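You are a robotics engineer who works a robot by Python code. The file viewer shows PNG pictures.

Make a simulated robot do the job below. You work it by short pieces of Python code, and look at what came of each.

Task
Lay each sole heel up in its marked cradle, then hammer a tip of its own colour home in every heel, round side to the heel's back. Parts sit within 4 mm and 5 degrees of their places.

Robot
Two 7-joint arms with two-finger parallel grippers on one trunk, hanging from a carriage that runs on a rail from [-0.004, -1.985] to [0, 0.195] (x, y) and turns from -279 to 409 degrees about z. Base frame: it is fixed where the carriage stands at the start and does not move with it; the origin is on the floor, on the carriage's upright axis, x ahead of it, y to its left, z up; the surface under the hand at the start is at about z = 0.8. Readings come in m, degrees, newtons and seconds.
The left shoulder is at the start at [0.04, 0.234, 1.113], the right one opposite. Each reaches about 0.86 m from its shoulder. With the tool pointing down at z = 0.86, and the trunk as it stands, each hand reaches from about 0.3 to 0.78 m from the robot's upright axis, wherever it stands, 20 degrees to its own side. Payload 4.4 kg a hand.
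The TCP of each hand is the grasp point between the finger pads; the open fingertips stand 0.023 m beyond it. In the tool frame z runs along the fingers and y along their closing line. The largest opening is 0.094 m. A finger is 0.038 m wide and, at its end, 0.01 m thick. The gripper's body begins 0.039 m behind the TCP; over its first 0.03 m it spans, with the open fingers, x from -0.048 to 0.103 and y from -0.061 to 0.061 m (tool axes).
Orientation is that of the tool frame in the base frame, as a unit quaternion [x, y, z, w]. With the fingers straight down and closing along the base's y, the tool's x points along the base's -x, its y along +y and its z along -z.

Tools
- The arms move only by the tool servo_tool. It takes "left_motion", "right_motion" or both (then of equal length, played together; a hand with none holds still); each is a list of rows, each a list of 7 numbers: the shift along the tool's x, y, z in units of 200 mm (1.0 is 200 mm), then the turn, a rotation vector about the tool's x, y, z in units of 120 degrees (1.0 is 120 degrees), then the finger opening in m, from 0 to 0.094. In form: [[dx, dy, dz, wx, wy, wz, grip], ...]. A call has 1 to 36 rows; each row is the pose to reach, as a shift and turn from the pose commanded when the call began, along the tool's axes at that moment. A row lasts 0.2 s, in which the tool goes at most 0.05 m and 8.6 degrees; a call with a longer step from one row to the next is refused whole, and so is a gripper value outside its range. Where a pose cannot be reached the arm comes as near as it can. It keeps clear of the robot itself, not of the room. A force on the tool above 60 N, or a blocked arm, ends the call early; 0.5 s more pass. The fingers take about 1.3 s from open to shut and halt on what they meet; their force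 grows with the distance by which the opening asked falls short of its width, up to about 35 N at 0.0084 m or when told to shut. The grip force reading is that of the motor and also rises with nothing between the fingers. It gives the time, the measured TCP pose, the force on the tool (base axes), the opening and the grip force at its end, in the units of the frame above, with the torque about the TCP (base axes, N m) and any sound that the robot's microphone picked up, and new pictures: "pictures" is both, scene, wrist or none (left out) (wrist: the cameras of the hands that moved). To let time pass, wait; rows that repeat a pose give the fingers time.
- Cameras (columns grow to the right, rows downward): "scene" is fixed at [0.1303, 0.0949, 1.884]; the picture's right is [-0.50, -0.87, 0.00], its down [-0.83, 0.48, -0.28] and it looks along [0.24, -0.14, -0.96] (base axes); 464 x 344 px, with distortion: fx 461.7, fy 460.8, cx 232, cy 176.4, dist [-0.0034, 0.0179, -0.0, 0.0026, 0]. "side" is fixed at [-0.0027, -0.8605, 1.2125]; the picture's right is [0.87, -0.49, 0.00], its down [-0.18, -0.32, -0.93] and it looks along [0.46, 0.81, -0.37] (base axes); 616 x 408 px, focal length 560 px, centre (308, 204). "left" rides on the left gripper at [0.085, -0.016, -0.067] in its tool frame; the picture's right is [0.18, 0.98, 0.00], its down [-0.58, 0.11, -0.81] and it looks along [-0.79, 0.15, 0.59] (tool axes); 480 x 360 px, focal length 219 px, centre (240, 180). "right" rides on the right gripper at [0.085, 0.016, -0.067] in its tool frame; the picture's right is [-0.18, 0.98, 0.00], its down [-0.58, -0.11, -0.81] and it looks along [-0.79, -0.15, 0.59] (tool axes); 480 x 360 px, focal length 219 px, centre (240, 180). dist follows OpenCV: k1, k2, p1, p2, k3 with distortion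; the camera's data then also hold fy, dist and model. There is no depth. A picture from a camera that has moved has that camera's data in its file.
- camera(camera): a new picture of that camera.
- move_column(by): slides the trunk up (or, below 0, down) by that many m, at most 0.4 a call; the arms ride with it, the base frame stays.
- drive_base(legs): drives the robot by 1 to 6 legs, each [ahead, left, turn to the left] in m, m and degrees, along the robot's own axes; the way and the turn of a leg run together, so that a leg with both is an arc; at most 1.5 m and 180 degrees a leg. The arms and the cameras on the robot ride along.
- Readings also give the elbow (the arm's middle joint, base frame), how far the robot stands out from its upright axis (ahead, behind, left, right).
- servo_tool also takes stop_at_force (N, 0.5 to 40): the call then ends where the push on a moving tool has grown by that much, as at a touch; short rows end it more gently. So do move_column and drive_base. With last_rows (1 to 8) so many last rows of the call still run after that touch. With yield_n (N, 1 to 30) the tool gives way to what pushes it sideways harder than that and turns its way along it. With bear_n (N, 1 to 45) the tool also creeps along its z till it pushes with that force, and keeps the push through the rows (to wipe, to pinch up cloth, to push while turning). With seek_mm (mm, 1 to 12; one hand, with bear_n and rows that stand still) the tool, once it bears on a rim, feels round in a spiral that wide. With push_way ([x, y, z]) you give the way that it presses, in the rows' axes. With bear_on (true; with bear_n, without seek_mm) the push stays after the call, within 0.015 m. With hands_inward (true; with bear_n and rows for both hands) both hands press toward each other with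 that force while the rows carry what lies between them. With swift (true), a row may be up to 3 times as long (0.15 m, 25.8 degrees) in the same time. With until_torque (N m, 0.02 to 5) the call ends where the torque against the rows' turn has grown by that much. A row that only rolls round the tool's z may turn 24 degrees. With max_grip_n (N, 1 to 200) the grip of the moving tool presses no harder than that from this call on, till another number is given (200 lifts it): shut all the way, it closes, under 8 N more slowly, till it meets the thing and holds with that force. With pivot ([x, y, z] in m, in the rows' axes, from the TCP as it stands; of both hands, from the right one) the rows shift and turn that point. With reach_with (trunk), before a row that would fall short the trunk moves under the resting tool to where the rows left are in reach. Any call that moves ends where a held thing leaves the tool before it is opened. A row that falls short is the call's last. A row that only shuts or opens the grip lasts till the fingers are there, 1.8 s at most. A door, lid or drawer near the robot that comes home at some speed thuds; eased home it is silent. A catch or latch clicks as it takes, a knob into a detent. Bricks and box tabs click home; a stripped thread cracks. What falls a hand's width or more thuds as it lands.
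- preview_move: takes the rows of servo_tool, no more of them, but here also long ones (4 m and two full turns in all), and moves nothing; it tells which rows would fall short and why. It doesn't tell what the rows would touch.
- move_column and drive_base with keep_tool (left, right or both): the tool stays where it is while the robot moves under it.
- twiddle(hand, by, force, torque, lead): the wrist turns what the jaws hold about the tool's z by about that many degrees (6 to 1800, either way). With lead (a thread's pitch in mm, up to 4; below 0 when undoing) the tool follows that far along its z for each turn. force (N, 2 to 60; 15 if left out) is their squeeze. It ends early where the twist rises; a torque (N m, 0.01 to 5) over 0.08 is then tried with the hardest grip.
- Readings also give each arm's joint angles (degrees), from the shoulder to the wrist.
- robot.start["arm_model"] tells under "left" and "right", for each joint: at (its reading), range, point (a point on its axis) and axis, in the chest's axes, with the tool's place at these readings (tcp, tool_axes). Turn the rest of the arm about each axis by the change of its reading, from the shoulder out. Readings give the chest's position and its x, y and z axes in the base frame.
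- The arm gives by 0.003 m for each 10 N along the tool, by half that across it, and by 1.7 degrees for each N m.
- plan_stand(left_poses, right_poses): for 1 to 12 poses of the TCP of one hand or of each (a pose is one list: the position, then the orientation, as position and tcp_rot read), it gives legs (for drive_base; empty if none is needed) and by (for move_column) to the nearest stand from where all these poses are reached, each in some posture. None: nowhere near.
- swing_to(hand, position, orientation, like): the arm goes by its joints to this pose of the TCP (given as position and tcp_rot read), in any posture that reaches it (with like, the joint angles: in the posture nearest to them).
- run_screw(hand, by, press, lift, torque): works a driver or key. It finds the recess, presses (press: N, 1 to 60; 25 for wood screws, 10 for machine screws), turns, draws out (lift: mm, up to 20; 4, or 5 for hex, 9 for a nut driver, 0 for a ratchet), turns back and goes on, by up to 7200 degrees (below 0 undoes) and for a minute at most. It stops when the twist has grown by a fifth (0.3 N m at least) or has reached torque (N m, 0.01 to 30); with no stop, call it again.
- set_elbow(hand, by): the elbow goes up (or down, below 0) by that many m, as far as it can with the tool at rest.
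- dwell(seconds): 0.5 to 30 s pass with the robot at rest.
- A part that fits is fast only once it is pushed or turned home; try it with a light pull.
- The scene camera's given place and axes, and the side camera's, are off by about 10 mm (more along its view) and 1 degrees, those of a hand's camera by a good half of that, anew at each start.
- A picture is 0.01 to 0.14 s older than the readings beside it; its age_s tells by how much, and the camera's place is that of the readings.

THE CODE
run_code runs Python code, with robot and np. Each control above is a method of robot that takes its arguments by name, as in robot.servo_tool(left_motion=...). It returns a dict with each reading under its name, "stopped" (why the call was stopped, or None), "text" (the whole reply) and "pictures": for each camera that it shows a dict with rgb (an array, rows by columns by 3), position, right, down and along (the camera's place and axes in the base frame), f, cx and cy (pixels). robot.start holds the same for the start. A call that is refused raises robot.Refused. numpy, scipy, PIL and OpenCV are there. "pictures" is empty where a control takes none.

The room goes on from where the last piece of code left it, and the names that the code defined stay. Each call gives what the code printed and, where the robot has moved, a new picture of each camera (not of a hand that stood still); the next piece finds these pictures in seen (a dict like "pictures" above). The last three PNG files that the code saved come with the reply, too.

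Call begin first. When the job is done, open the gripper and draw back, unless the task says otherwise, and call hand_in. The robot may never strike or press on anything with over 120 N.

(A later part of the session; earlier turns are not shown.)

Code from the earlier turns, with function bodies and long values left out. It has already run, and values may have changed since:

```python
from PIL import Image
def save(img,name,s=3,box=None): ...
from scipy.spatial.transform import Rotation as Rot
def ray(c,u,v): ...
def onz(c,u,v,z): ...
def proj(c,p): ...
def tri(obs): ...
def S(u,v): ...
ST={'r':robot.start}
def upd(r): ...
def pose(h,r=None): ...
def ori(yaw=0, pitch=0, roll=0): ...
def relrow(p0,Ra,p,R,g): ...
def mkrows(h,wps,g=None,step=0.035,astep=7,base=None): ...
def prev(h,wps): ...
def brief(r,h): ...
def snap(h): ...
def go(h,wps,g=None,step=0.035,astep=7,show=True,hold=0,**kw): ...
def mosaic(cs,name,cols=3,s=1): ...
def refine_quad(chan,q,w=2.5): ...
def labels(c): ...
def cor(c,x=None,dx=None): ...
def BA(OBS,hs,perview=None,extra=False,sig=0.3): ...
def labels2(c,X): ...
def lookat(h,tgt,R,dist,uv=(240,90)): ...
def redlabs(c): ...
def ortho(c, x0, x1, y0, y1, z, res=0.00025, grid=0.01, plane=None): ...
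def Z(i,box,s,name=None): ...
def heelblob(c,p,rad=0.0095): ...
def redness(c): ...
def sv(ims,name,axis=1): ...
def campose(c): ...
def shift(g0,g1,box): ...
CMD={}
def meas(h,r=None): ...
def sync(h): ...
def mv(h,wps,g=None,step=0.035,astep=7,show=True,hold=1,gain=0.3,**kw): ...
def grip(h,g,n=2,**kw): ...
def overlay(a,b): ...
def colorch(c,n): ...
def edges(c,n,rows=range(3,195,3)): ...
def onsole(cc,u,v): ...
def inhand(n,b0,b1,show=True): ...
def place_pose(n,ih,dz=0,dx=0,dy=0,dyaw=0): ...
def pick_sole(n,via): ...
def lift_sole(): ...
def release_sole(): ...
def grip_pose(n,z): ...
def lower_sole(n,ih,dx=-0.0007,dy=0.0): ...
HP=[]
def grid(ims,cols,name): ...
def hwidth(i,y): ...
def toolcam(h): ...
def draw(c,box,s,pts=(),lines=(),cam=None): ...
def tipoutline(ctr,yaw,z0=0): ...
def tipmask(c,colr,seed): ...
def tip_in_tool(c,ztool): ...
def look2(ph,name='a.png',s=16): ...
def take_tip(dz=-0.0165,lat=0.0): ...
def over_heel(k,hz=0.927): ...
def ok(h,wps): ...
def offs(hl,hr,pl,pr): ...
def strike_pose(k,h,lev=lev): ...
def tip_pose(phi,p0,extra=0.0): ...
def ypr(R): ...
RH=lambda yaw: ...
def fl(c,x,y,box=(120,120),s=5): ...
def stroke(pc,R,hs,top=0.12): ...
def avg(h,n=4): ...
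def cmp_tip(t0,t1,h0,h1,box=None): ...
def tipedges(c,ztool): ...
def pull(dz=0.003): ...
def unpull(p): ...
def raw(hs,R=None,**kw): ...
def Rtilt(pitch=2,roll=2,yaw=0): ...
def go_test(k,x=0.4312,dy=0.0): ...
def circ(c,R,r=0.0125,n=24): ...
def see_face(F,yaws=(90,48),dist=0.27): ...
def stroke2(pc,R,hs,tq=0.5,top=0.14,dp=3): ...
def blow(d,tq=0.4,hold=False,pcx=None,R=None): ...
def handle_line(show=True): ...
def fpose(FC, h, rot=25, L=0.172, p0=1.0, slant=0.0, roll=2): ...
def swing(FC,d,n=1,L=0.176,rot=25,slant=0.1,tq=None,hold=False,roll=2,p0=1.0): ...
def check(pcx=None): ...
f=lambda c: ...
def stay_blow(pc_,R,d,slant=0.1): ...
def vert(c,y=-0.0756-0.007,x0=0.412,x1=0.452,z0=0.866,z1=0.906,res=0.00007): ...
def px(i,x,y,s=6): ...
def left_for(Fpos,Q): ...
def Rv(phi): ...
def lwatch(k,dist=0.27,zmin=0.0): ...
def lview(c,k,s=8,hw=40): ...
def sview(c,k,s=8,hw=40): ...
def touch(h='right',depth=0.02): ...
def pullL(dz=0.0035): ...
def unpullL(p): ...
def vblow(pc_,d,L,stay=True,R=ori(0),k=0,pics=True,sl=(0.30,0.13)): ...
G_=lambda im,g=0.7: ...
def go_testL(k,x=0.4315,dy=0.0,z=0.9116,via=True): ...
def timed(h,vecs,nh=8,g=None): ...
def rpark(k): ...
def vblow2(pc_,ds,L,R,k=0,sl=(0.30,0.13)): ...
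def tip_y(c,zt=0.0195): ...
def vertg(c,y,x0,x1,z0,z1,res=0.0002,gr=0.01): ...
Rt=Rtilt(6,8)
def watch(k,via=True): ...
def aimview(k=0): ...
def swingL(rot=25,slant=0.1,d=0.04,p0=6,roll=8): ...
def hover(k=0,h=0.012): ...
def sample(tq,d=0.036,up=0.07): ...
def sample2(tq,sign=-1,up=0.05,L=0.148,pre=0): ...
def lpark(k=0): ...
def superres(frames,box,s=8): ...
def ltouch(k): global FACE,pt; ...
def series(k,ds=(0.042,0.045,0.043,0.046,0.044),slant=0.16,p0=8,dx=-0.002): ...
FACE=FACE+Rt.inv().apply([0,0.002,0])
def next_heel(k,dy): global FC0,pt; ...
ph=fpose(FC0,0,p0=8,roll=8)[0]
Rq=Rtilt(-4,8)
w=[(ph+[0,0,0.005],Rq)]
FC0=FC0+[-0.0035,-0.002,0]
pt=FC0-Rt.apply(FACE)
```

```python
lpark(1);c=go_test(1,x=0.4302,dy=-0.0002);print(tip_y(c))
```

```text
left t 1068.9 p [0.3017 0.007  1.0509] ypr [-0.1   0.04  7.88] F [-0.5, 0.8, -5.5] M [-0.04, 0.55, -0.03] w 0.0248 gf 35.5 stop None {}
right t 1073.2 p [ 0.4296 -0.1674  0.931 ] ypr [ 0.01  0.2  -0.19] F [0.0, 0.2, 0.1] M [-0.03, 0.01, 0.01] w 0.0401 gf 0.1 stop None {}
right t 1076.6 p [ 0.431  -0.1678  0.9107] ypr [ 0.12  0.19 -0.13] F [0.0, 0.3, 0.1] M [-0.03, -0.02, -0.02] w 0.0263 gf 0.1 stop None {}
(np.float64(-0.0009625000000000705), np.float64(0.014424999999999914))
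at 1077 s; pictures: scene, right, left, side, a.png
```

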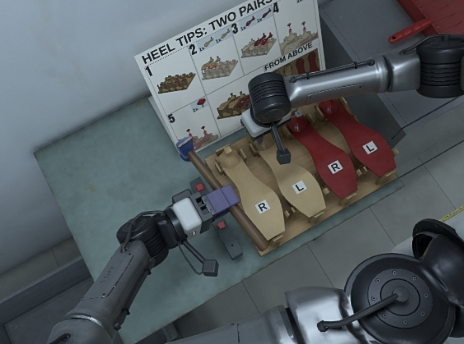

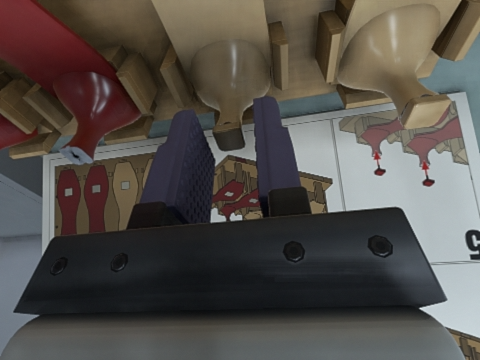

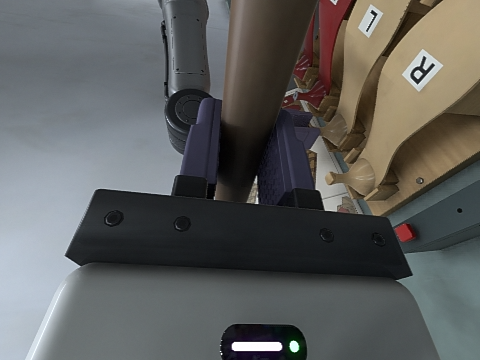

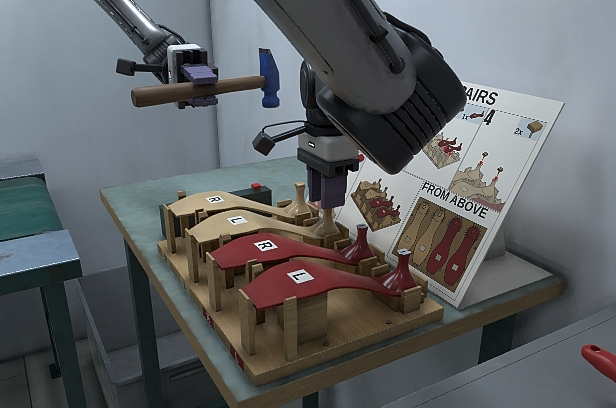

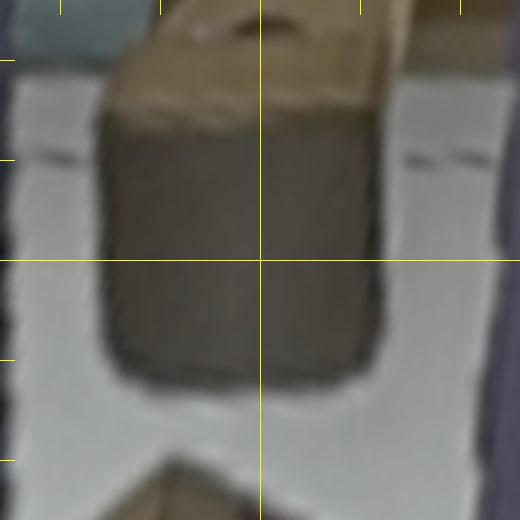

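```python
p,R=CMD['right'];mv('right',[(p+[0,-0.0007,0],R)],hold=2,gain=0)
pp=pull(0.003)
```

```text
right t 1077.3 p [ 0.4298 -0.1687  0.9096] ypr [ 0.05  0.17 -0.02] F [-0.4, -0.3, 0.6] M [-0.01, 0.0, -0.03] w 0.0263 gf 0.1 stop None {}
right t 1079.1 p [ 0.4296 -0.1682  0.9098] ypr [ 0.11  0.23 -0.11] F [-0.3, -1.2, -0.9] M [0.03, 0.04, 0.0] w 0.0142 gf 9.2 stop None
right t 1081.1 p [ 0.4308 -0.1678  0.9135] ypr [ 0.07  0.21 -0.11] F [-0.8, 0.1, -0.6] M [-0.01, 0.0, 0.0] w 0.0142 gf 9.1 stop None {}
at 1081 s; pictures: scene, right, side, a.png, b.png
```

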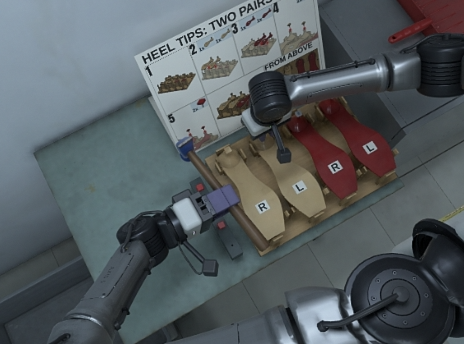

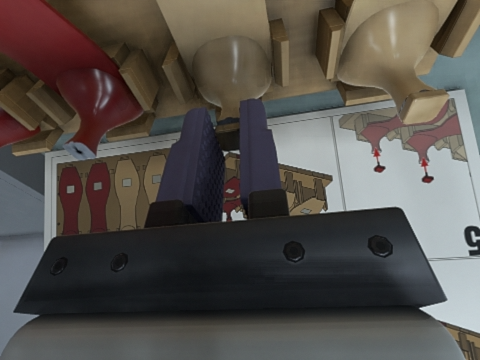

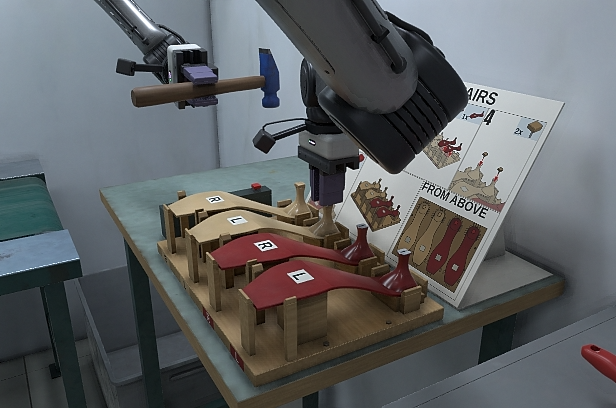

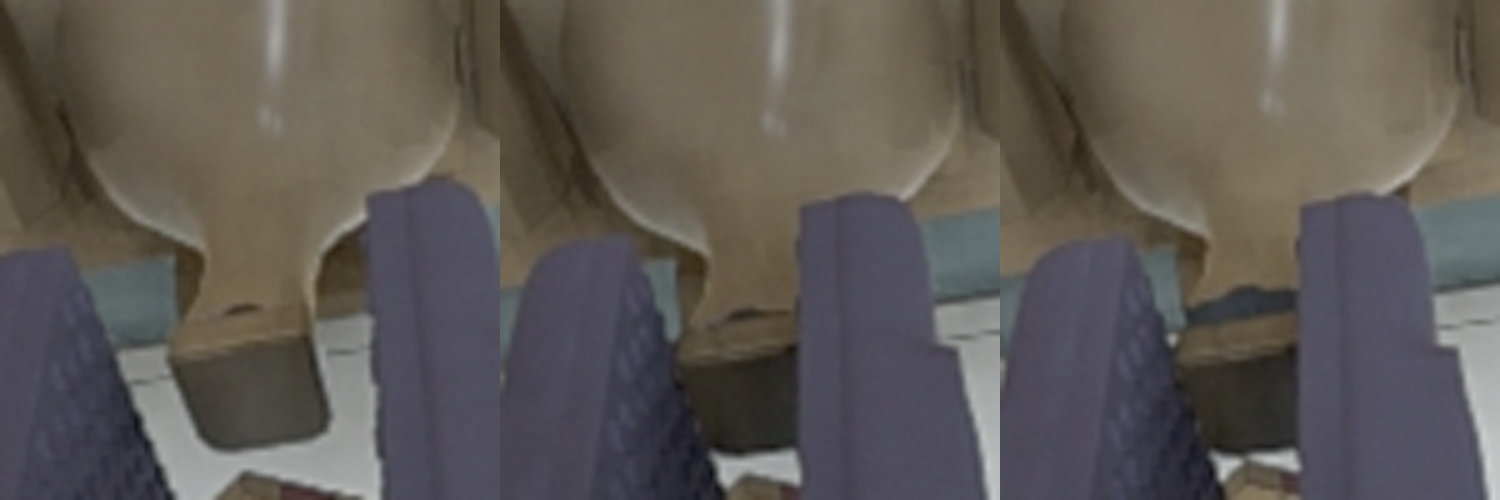

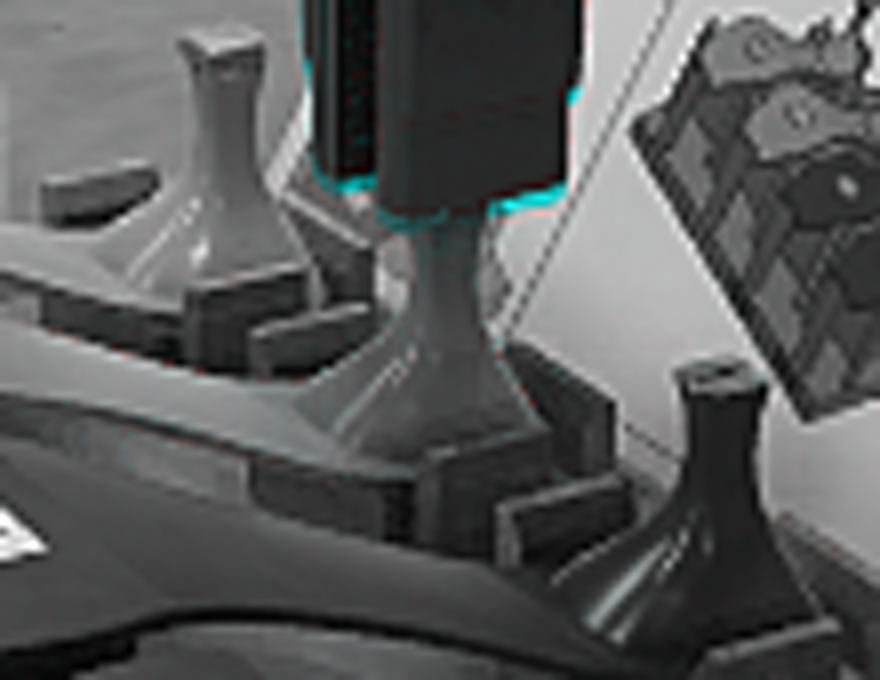

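```python
a=unpull(pp);Image.fromarray(tipedges(a,0.0195)).save('c.png')
p,R=CMD['left'];w=[([0.30,0.09,1.06],R)]
if ok('left',w): mv('left',w,step=0.02)
def go_look(k,x=0.4312,dy=0.0,z=0.9105):
    y=HP[k][1]+dy;p,R=CMD['right']
    w=[([p[0],p[1],max(p[2],0.965)],R),([x,y,0.965],ori(0)),([x,y,0.93],ori(0))]
    if not ok('right',w): return
    mv('right',w,g=0.026,step=0.02,hold=3)
    r=mv('right',[([x,y,z],ori(0))],step=0.002,stop_at_force=3,hold=3,gain=0)
    c=avg('right',2);Image.fromarray(tipedges(c,0.0195+z-0.9098)).save('a.png');return c
c=go_look(0)
```

```text
right t 1083.1 p [ 0.4305 -0.1682  0.9113] ypr [ 0.05  0.19 -0.1 ] F [-0.2, 0.1, -0.4] M [0.0, 0.01, 0.01] w 0.0142 gf 9.2 stop None {}
right t 1084.1 p [ 0.4302 -0.1683  0.9107] ypr [0.11 0.11 0.11] F [0.1, 0.2, -0.6] M [-0.04, 0.0, 0.02] w 0.0264 gf 0.1 stop None
right t 1086.1 p [ 0.4291 -0.1686  0.9613] ypr [0.08 0.05 0.12] F [-0.4, -1.3, 0.4] M [0.02, -0.01, -0.02] w 0.0264 gf 0.0 stop None {}
left t 1087.7 p [0.3007 0.0905 1.0611] ypr [-0.06  0.03  7.84] F [0.9, -0.9, -4.8] M [-0.05, 0.5, -0.01] w 0.0248 gf 35.0 stop None {}
right t 1089.9 p [ 0.4322 -0.0764  0.931 ] ypr [0.1  0.15 0.08] F [-0.1, 0.1, -0.2] M [0.01, -0.01, 0.0] w 0.0264 gf 0.0 stop None {}
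right t 1092.7 p [ 0.4308 -0.076   0.9112] ypr [0.04 0.06 0.06] F [0.0, -0.2, -0.1] M [0.01, 0.01, 0.02] w 0.0264 gf 0.1 stop None {}
at 1093 s; pictures: scene, right, left, side, c.png, a.png
```

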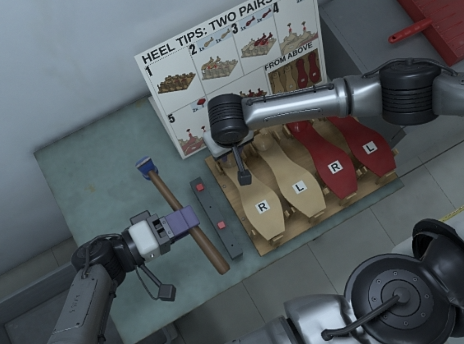

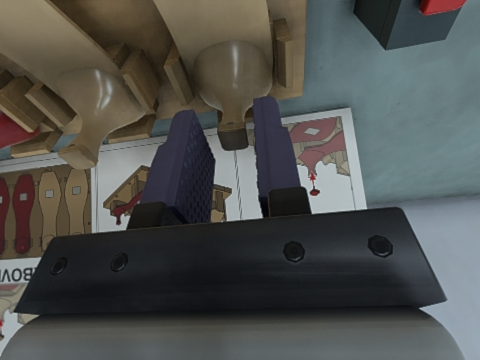

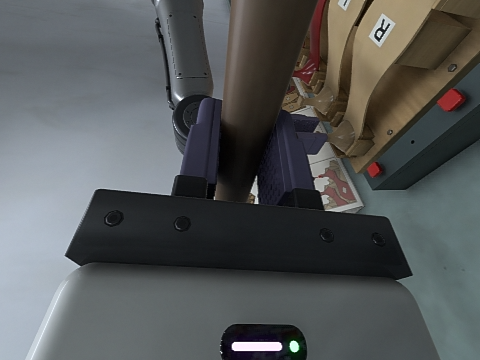

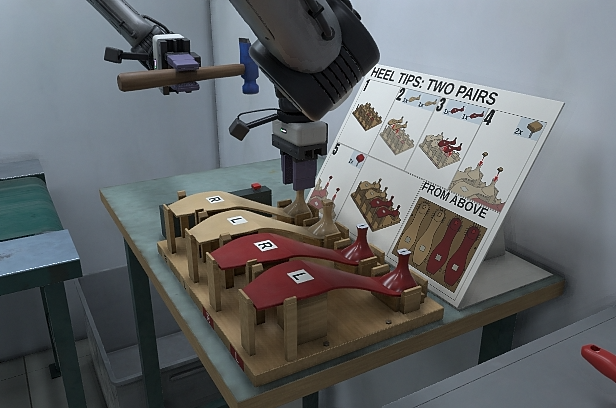

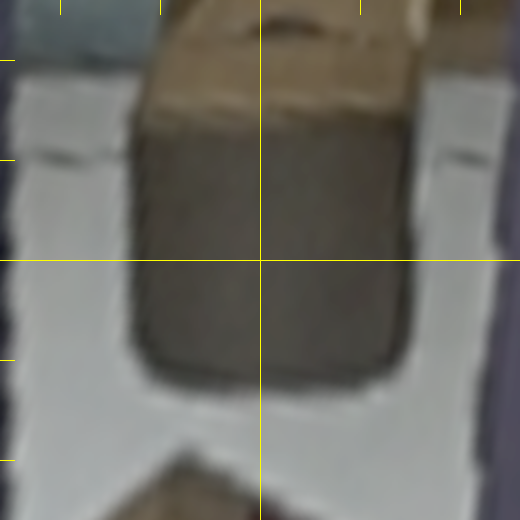

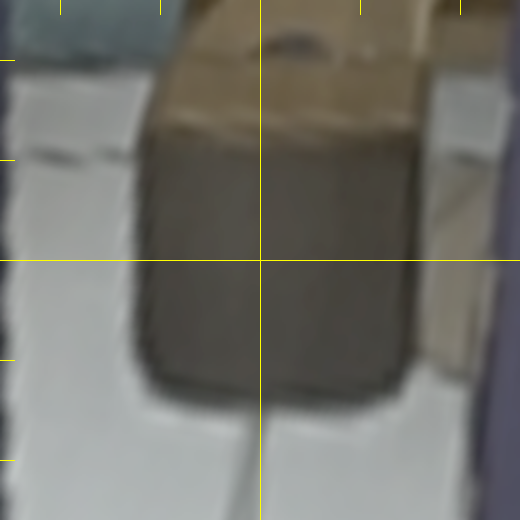

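```python
p,R=CMD['right']
mv('right',[([p[0],p[1],0.975],R)],step=0.01,hold=1)
w=[([0.425,-0.17,0.985],ori(30,-5))]
if ok('right',w): mv('right',w,step=0.02)
watch(1)
print(Rt.as_euler('xyz',degrees=True),pt,FC0-Rt.apply(FACE))
```

```text
right t 1094.6 p [ 0.4308 -0.0775  0.9754] ypr [-0.02  0.13  0.06] F [0.3, -0.1, -0.6] M [-0.01, -0.03, 0.01] w 0.0264 gf 0.0 stop None {}
right t 1096.3 p [ 0.424  -0.1687  0.9855] ypr [30.23 -5.17 -0.16] F [0.4, -0.3, 0.7] M [-0.03, 0.02, -0.01] w 0.0264 gf 0.0 stop None {}
right t 1099.7 p [ 0.4262 -0.3408  0.9562] ypr [ 89.8  -22.16   0.11] F [-0.3, -0.5, -0.2] M [-0.03, -0.02, 0.01] w 0.0939 gf 0.0 stop None {}
[ -98.   -6. -180.] [ 0.3113 -0.1735  0.9524] [ 0.3113 -0.1735  0.9524]
at 1100 s; pictures: scene, right, side
```

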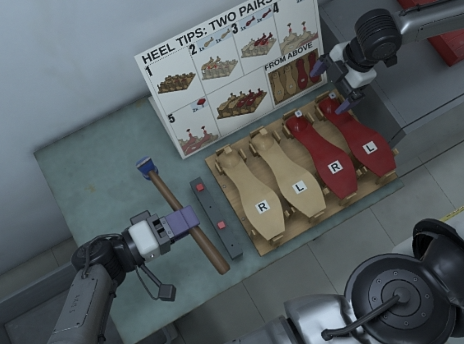

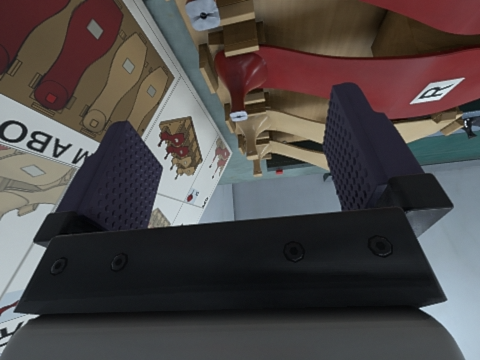

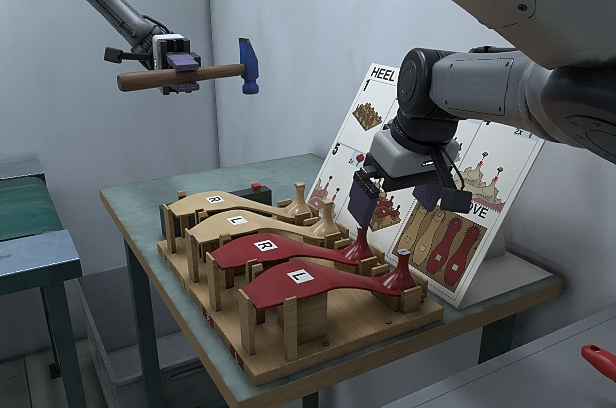

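```python
w=[([0.305,-0.05,1.05],Rt),(pt+[0,0,0.08],Rt)]
if ok('left',w):
    mv('left',w,step=0.02,astep=4,hold=2)
    ltouch(1)
```

```text
left t 1103.4 p [ 0.3118 -0.1742  1.0319] ypr [-0.09 -6.    7.98] F [-1.1, 0.3, -5.1] M [-0.05, 0.49, -0.01] w 0.0248 gf 34.9 stop None {}
left t 1105.1 p [ 0.3108 -0.1737  0.9615] ypr [-0.06 -5.97  7.88] F [0.6, -0.3, -4.7] M [-0.02, 0.48, -0.02] w 0.0248 gf 35.0 stop None {}
left t 1109.9 p [ 0.3106 -0.1738  0.9504] ypr [-0.16 -5.55  7.96] F [0.9, -0.6, -3.5] M [-0.02, 0.33, 0.01] w 0.0248 gf 35.1 stop stopped in row 21 (left hand): the force on the tool changed by as much as was asked; the commanded pose now lies on the row's line, as far along as the tool got {}
dz -0.001244421320970579
at 1111 s; pictures: scene, left, side, a.png, b.png
```

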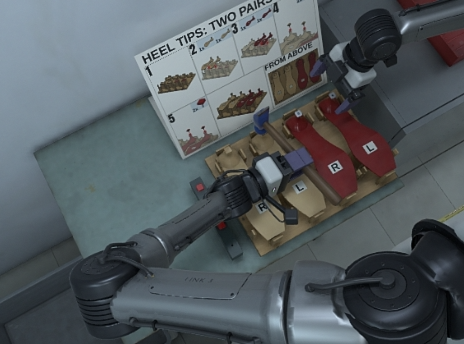

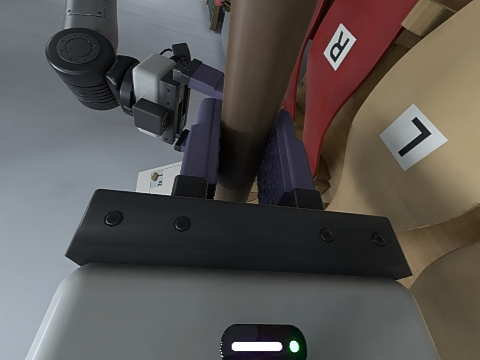

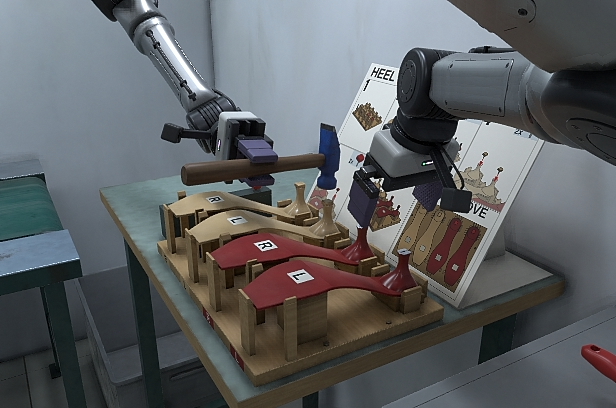

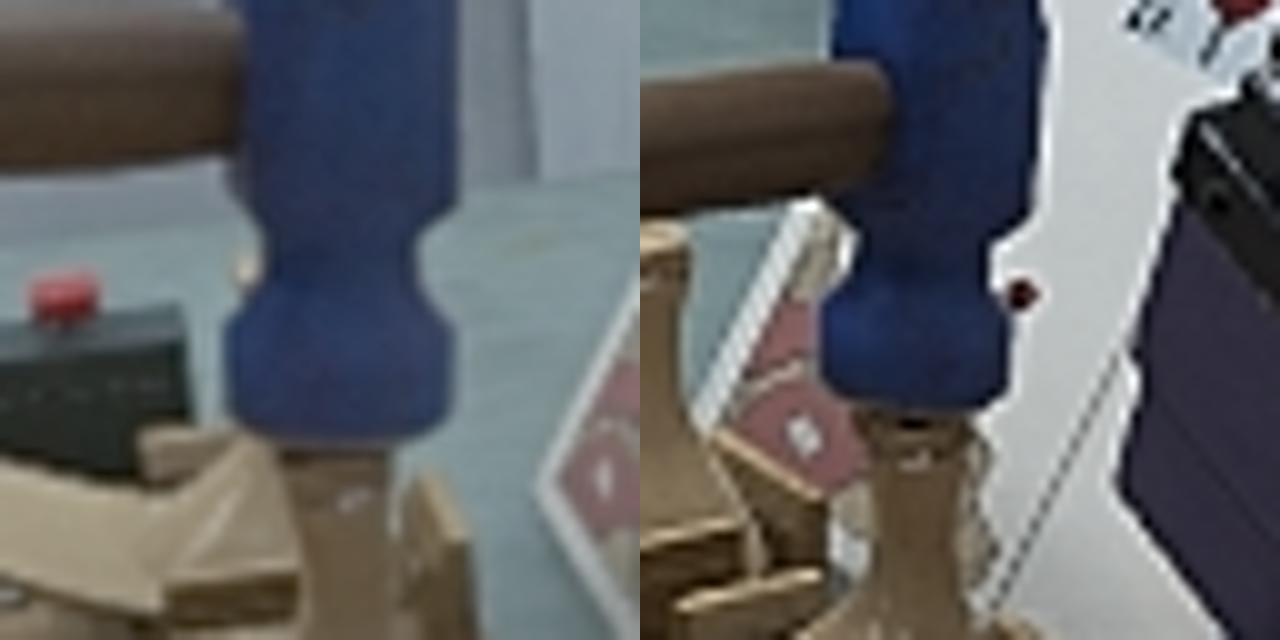

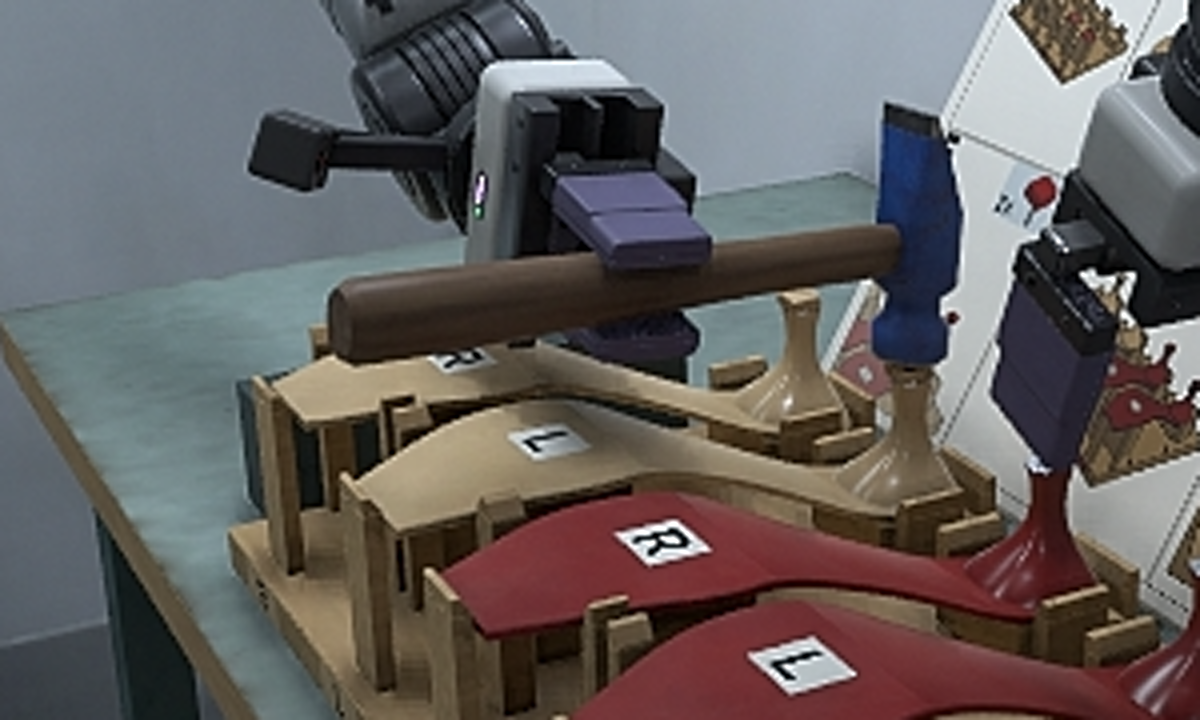

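```python
series(1)
```

```text
left t 1115.2 p [ 0.2949 -0.1998  1.0689] ypr [-0.07 11.46  7.83] F [-0.3, -0.1, -5.2] M [-0.06, 0.52, -0.01] w 0.0248 gf 35.0 stop None
left t 1117.2 p [ 0.2939 -0.1953  1.0679] ypr [-0.23 11.13  8.02] F [0.1, -0.2, -4.7] M [-0.04, 0.48, 0.01] w 0.0248 gf 34.6 stop None
left t 1119.2 p [ 0.2959 -0.1985  1.0662] ypr [-0.05 11.47  7.67] F [-0.4, 0.4, -5.1] M [-0.03, 0.49, 0.0] w 0.0248 gf 35.1 stop None
left t 1121.3 p [ 0.2966 -0.199   1.06  ] ypr [-0.19 10.8   7.94] F [0.4, 0.0, -3.9] M [-0.02, 0.49, -0.01] w 0.0248 gf 34.7 stop None
left t 1123.5 p [ 0.2967 -0.1977  1.0651] ypr [ 0.08 11.48  7.98] F [-0.1, 0.0, -3.9] M [-0.04, 0.47, 0.03] w 0.0248 gf 34.7 stop None
left t 1126.1 p [ 0.311  -0.1732  0.9635] ypr [ 0.08 -5.89  7.93] F [0.3, 0.6, -4.5] M [-0.06, 0.49, 0.03] w 0.0248 gf 35.0 stop None {}
at 1126 s; pictures: scene, left, side, a.png, b.png, c.png
```

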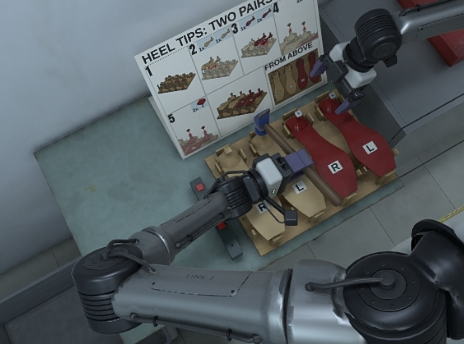

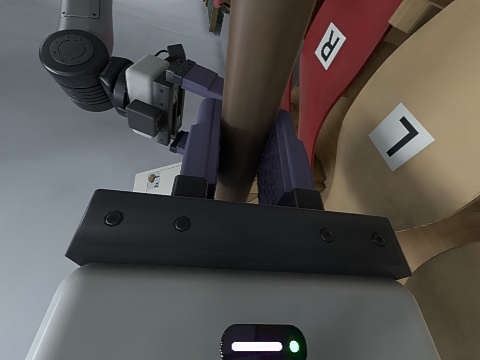

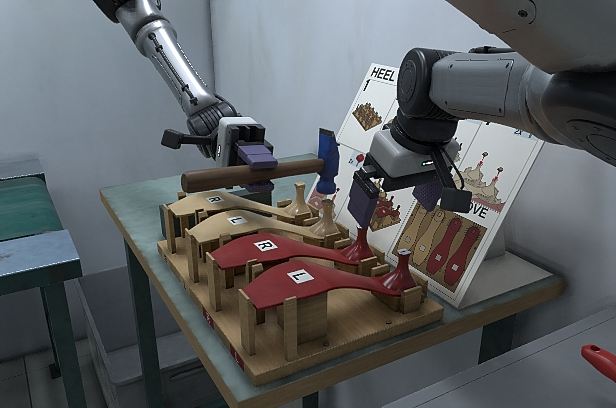

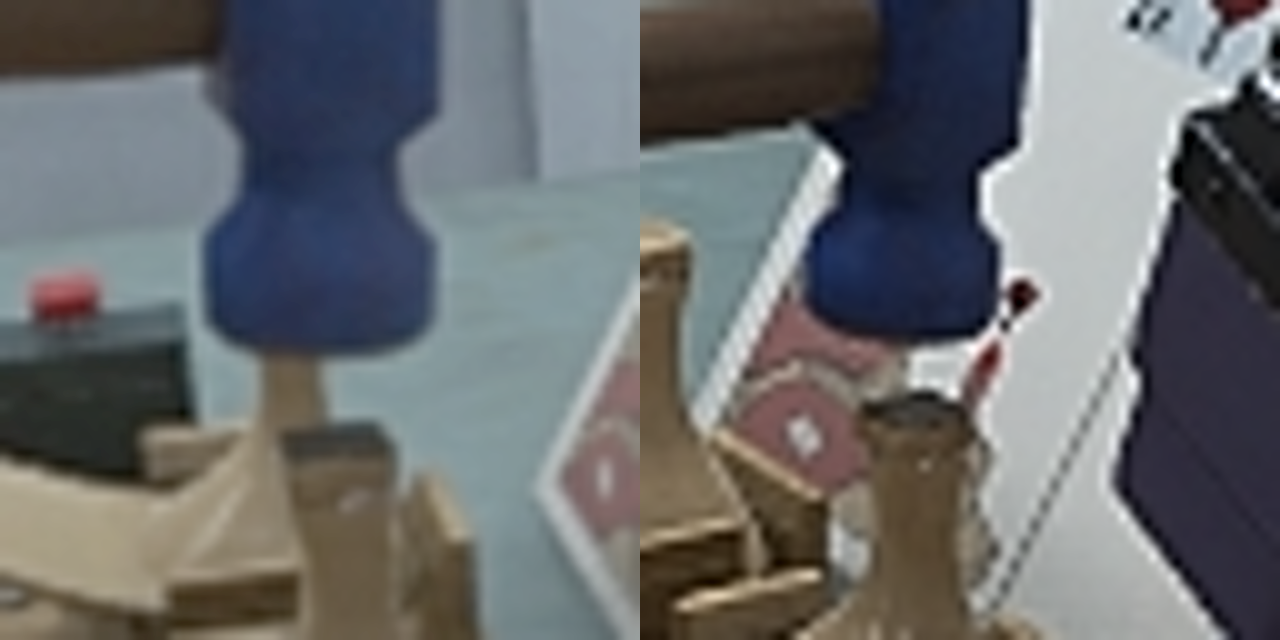

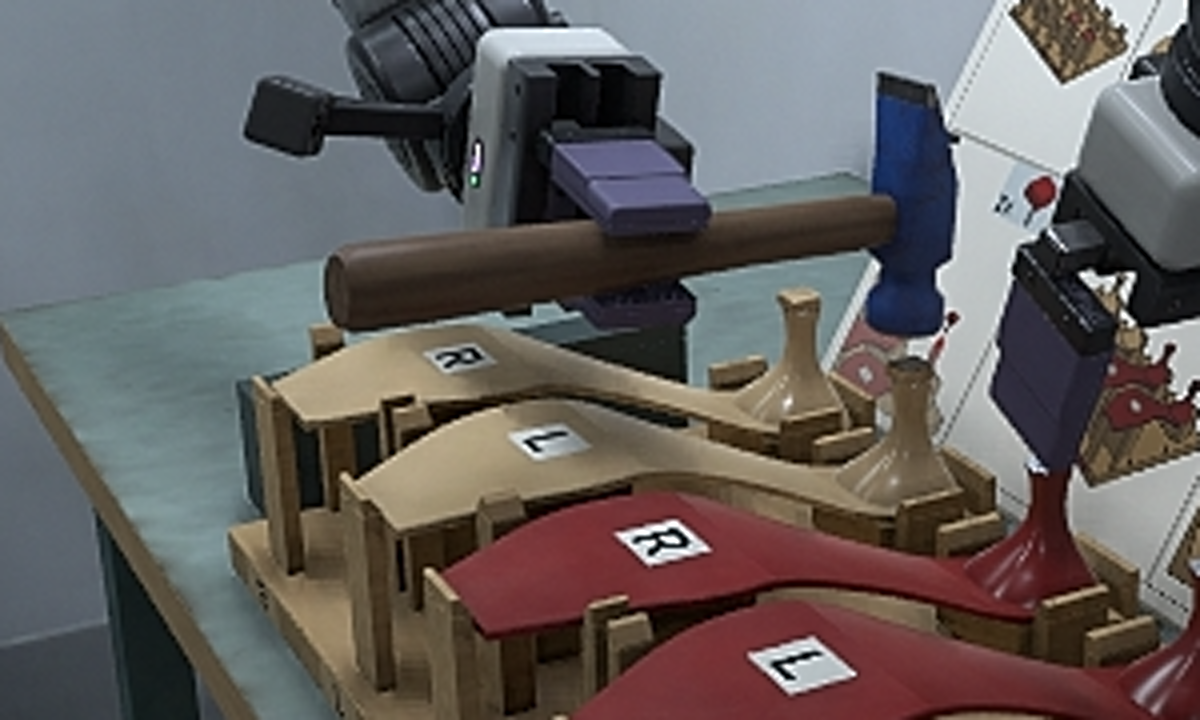

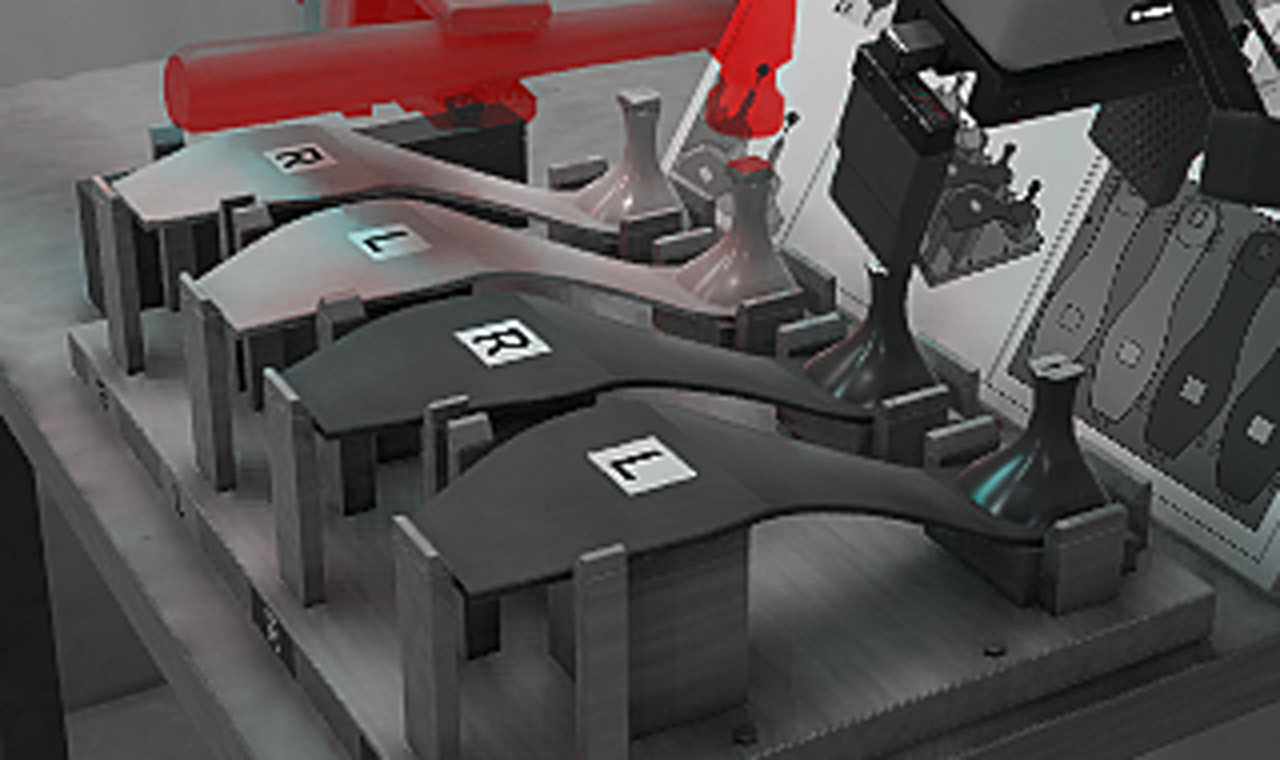

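```python
lpark(0)
w=[([0.425,-0.30,0.99],ori(80,-15)),([0.425,-0.24,0.985],ori(40,-5)),([0.43,-0.19,0.975],ori(0))]
if ok('right',w):
    mv('right',w,g=0.026,step=0.02,hold=1)
    c=go_look(1)
```

```text
left t 1130.3 p [0.3002 0.0994 1.0508] ypr [ 0.21 -0.15  7.9 ] F [0.4, -0.9, -4.9] M [-0.05, 0.53, -0.02] w 0.0248 gf 35.4 stop None {}
right t 1133.9 p [ 0.431  -0.1902  0.9749] ypr [-0.02 -0.02  0.05] F [-0.5, 0.1, -0.6] M [-0.01, -0.01, -0.04] w 0.0428 gf 0.1 stop None {}
right t 1136.3 p [ 0.4299 -0.1684  0.9298] ypr [-0.11  0.07  0.19] F [-0.1, 0.2, -0.8] M [-0.02, -0.03, 0.01] w 0.028 gf 0.1 stop None {}
right t 1139.5 p [ 0.4314 -0.1671  0.9107] ypr [-0.05  0.02  0.1 ] F [0.9, 0.7, 0.7] M [-0.04, 0.04, 0.03] w 0.0306 gf 0.1 stop None {}
at 1140 s; pictures: scene, right, left, side, a.png
```

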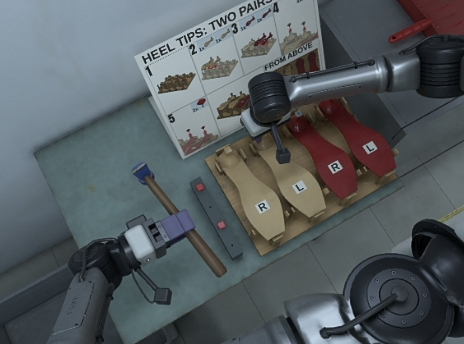

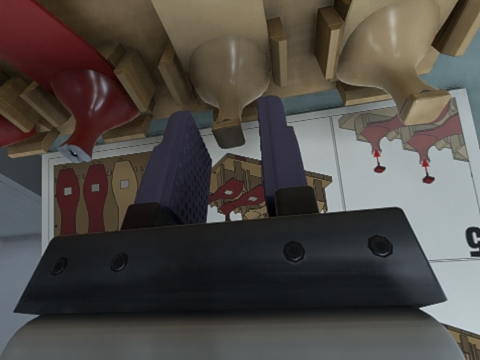

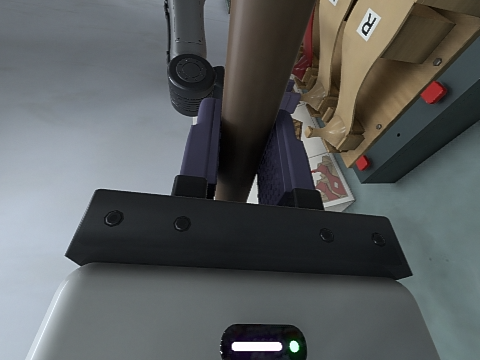

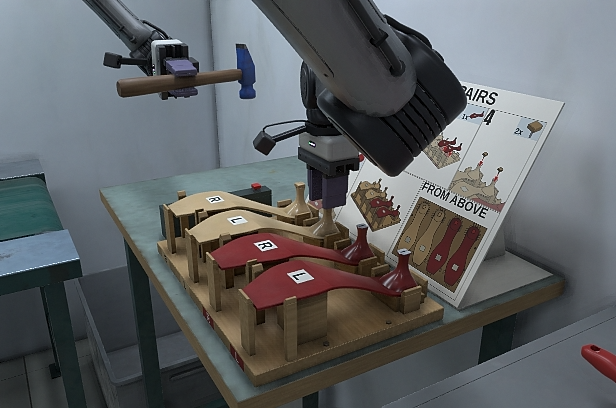

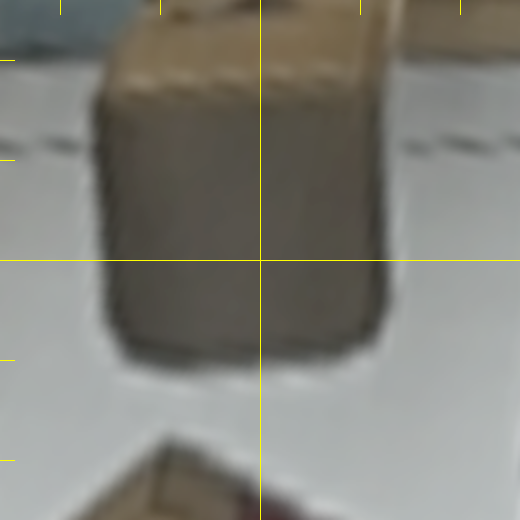

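```python
p,R=CMD['right']
mv('right',[([p[0],p[1],0.975],R),([0.40,-0.25,1.08],R)],step=0.015,hold=1)
p,R=CMD['left']
w=[([0.30,-0.08,1.08],R)]
if ok('left',w): mv('left',w,step=0.02,hold=1)
r=ST['r'];print(r['robot x, y, heading'])
r=upd(robot.drive_base(legs=[[0,0.229,0]]));print(r['robot x, y, heading'],r['stopped']);sync('left');sync('right')
print(CMD['left'][0],CMD['right'][0]);print(r['text'])
```

```text
right t 1143.3 p [ 0.4003 -0.2502  1.0801] ypr [-0.   -0.32 -0.13] F [-0.3, -0.3, 0.4] M [0.0, 0.05, -0.01] w 0.027 gf 0.1 stop None {}
left t 1145.9 p [ 0.2997 -0.0797  1.0793] ypr [ 0.26 -0.19  8.  ] F [-0.1, -0.3, -4.5] M [-0.04, 0.5, 0.02] w 0.0248 gf 34.7 stop None {}
[-0.0013, -0.2921, -0.1]
[0.003, -0.0627, 0.1] None
[0.2997 0.1529 1.0793] [ 0.401  -0.0173  1.0803]
time: 1148.0
left_position: [0.2997, 0.1527, 1.0794]
left_tcp_rot: [-0.003, 0.755, -0.656, 0.001]
left_ft_force: [0.4, -0.1, -3.9]
left_moment: [-0.01, 0.52, 0.04]
left_grip_width: 0.0248
left_grip_force: 34.8
left_joint angles: [71.4, 73.5, -121.0, 122.3, 5.3, 37.4, 128.1]
left_elbow: [0.1602, 0.5226, 1.3061]
right_position: [0.4009, -0.0175, 1.0811]
right_tcp_rot: [0.0, 1.0, -0.001, 0.002]
right_ft_force: [-0.5, -0.7, 0.7]
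right_moment: [0.0, 0.01, 0.0]
right_grip_width: 0.0264
right_grip_force: 0.0
right_joint angles: [63.2, 11.7, -81.3, 106.2, 65.1, -99.7, 90.4]
right_elbow: [0.3738, -0.3385, 1.2031]
trunk travel left (down, up): [-0.503, 0.267]
robot x, y, heading: [0.003, -0.0627, 0.1]
stands out: [0.467, 0.094, 0.663, 0.34]
chest position: [-0.0009, -0.0602, 1.3653]
chest axes: [[1.0, -0.0001, -0.0005], [0.0001, 1.0, 0.0001], [0.0005, -0.0001, 1.0]]
at 1148 s; pictures: scene, right, left, side
```

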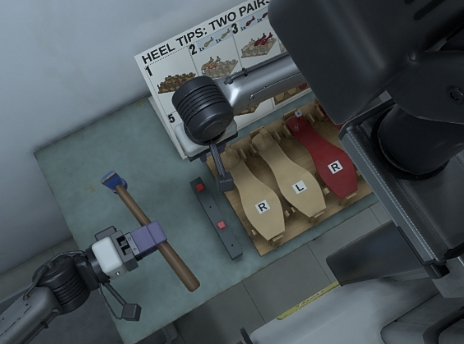

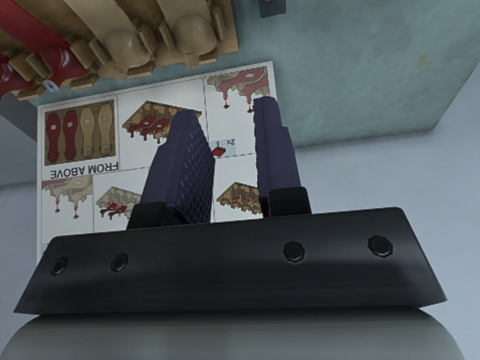

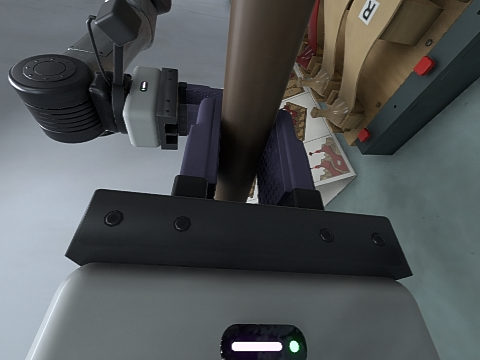

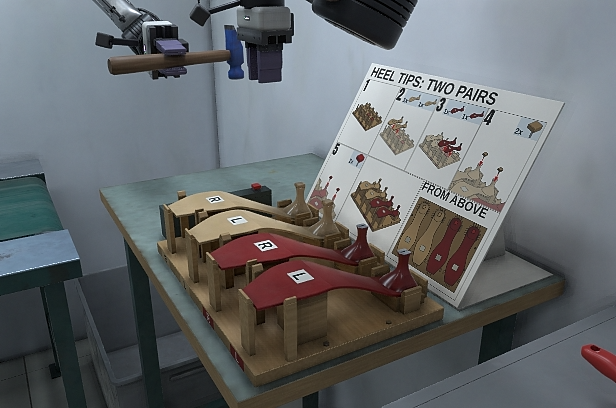

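```python
print(robot.start['arm_model']['left'])
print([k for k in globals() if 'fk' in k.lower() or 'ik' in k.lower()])
def laypath(py):
    q=np.array([0.236,py,0.824])
    a=tip_pose(76,q,0.10)
    return [([0.28,0.17,1.05],RH(15)),([0.22,0.18,1.0],RH(60)),(a[0],RH(90)),tip_pose(76,q,0.02)]+[tip_pose(f,q) for f in (60,45,30,15,2)]
for py in (0.186,0.2457):
    w=laypath(py);print([np.round(x[0],3) for x in w])
    print(py,ok('left',w))
```

```text
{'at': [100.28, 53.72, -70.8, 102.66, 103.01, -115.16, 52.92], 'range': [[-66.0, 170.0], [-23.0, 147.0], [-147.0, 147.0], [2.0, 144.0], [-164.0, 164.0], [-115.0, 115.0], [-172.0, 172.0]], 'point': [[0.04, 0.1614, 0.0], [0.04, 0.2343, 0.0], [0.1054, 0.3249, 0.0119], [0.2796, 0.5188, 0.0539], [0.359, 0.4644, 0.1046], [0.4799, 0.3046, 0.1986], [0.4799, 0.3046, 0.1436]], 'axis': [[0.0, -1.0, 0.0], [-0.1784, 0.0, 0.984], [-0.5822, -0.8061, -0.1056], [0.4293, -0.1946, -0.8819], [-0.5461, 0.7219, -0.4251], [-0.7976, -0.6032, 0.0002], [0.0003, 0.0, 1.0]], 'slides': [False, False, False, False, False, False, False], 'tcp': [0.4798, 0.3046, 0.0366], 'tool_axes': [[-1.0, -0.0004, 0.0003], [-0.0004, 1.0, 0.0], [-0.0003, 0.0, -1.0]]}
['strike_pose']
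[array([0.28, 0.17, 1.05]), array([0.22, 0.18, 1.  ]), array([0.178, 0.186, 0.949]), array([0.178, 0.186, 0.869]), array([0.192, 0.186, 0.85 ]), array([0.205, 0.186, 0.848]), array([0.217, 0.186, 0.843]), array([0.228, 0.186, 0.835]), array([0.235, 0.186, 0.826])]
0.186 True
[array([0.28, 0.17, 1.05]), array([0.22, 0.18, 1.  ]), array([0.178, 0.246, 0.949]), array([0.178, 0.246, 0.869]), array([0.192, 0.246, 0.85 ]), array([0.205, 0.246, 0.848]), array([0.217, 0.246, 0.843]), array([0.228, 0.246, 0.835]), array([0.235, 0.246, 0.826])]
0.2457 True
at 1148 s; pictures: scene, side
```

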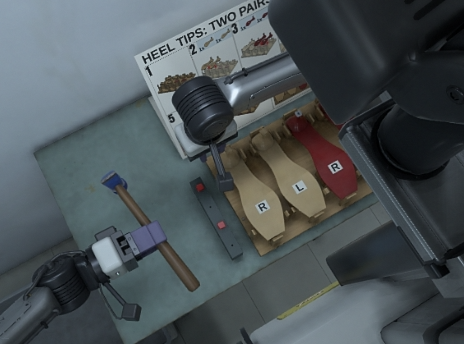

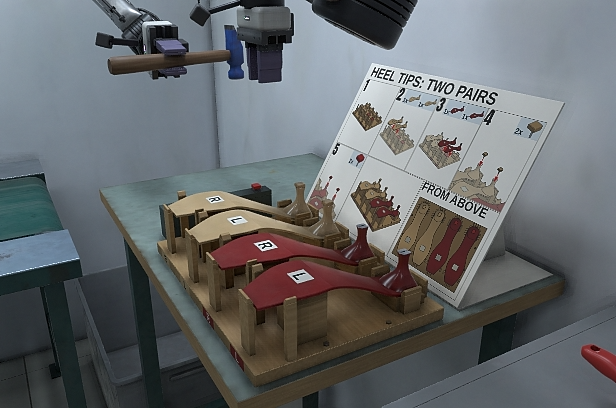

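```python
Rh=Rtilt(3,8,-7);FT=np.array([0.41,0.115,0.89]);ph_=FT-Rh.apply(FACE);print(ph_)
w=[(ph_+[0,0,0.06],Rh),(ph_,Rh)]
if ok('left',w): mv('left',w,step=0.015,astep=4,hold=2)
v=lookat('right',FT+[-0.03,0,0.05],ori(90,-25),0.2,(245,130));print(v[0])
w=[([0.41,-0.03,1.08],ori(45,-5)),([0.41,-0.03,1.06],ori(90,-15)),v]
print(ok('right',w))
```

```text
[0.2906 0.1258 0.946 ]
left t 1150.7 p [0.2918 0.1252 0.9466] ypr [-6.95 -3.05  8.3 ] F [0.0, 0.7, -4.8] M [0.04, 0.48, 0.0] w 0.0248 gf 35.2 stop None {}
[0.3758 0.0389 0.9978]
True
at 1151 s; pictures: scene, left, side
```

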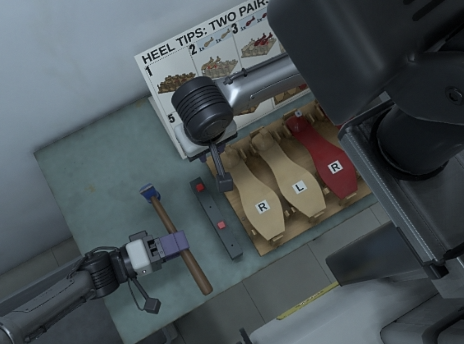

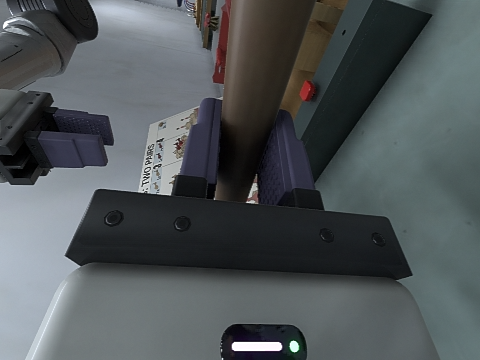

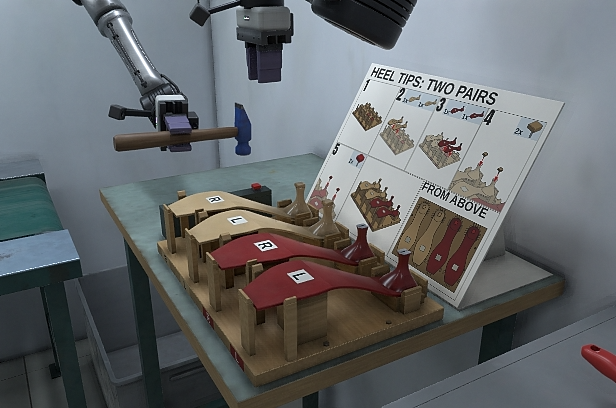

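```python
v=lookat('right',FT+[0,0,0.05],ori(90,-25),0.22,(245,130));print(v[0])
w=[([0.41,-0.03,1.08],ori(45,-5)),([0.41,-0.01,1.06],ori(90,-15)),v]
if ok('right',w): mv('right',w,g=0.094,step=0.02,hold=3)
cA=avg('right',2)
w=[([0.41,0.02,1.08],ori(60,-10)),([0.41,0.115,1.06],ori(0))]
if ok('right',w): mv('right',w,step=0.02,hold=3)
cB=avg('right',2)
def hmodel(F,yaw=0,pitch=0,roll=0):
    Q=Rot.from_euler('zyx',[yaw,pitch,roll],degrees=True)
    f=lambda *p:F+Q.apply(p)
    th=np.linspace(0,2*np.pi,25)
    return [[f(0,0,0),f(0,0,0.1)],[f(0,0,0.048),f(-0.235,0,0.048)],[f(0.0145*np.cos(t),0.0145*np.sin(t),0.003) for t in th],[f(0,-0.0145,0.1),f(0,0.0145,0.1)],[f(-0.0145,-0.0145,0.035),f(0.0145,-0.0145,0.035),f(0.0145,-0.0145,0.065),f(-0.0145,-0.0145,0.065),f(-0.0145,-0.0145,0.035)]]
Image.fromarray(G_(draw(cA,np.array([150,30,350,230]),5,lines=hmodel(FT)))).save('a.png')
Image.fromarray(G_(draw(cB,np.array([140,0,340,200]),5,lines=hmodel(FT)))).save('b.png')
```

```text
[0.4039 0.0207 1.006 ]
right t 1155.0 p [0.4029 0.02   1.0066] ypr [ 89.95 -24.86  -0.01] F [0.6, -0.3, 0.3] M [0.01, -0.02, 0.02] w 0.094 gf 0.0 stop None {}
right t 1158.8 p [0.4088 0.1156 1.0595] ypr [-0.21  0.01 -0.02] F [-0.4, -0.3, -0.4] M [-0.01, 0.02, 0.04] w 0.094 gf 0.0 stop None {}
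at 1159 s; pictures: scene, right, side, a.png, b.png
```

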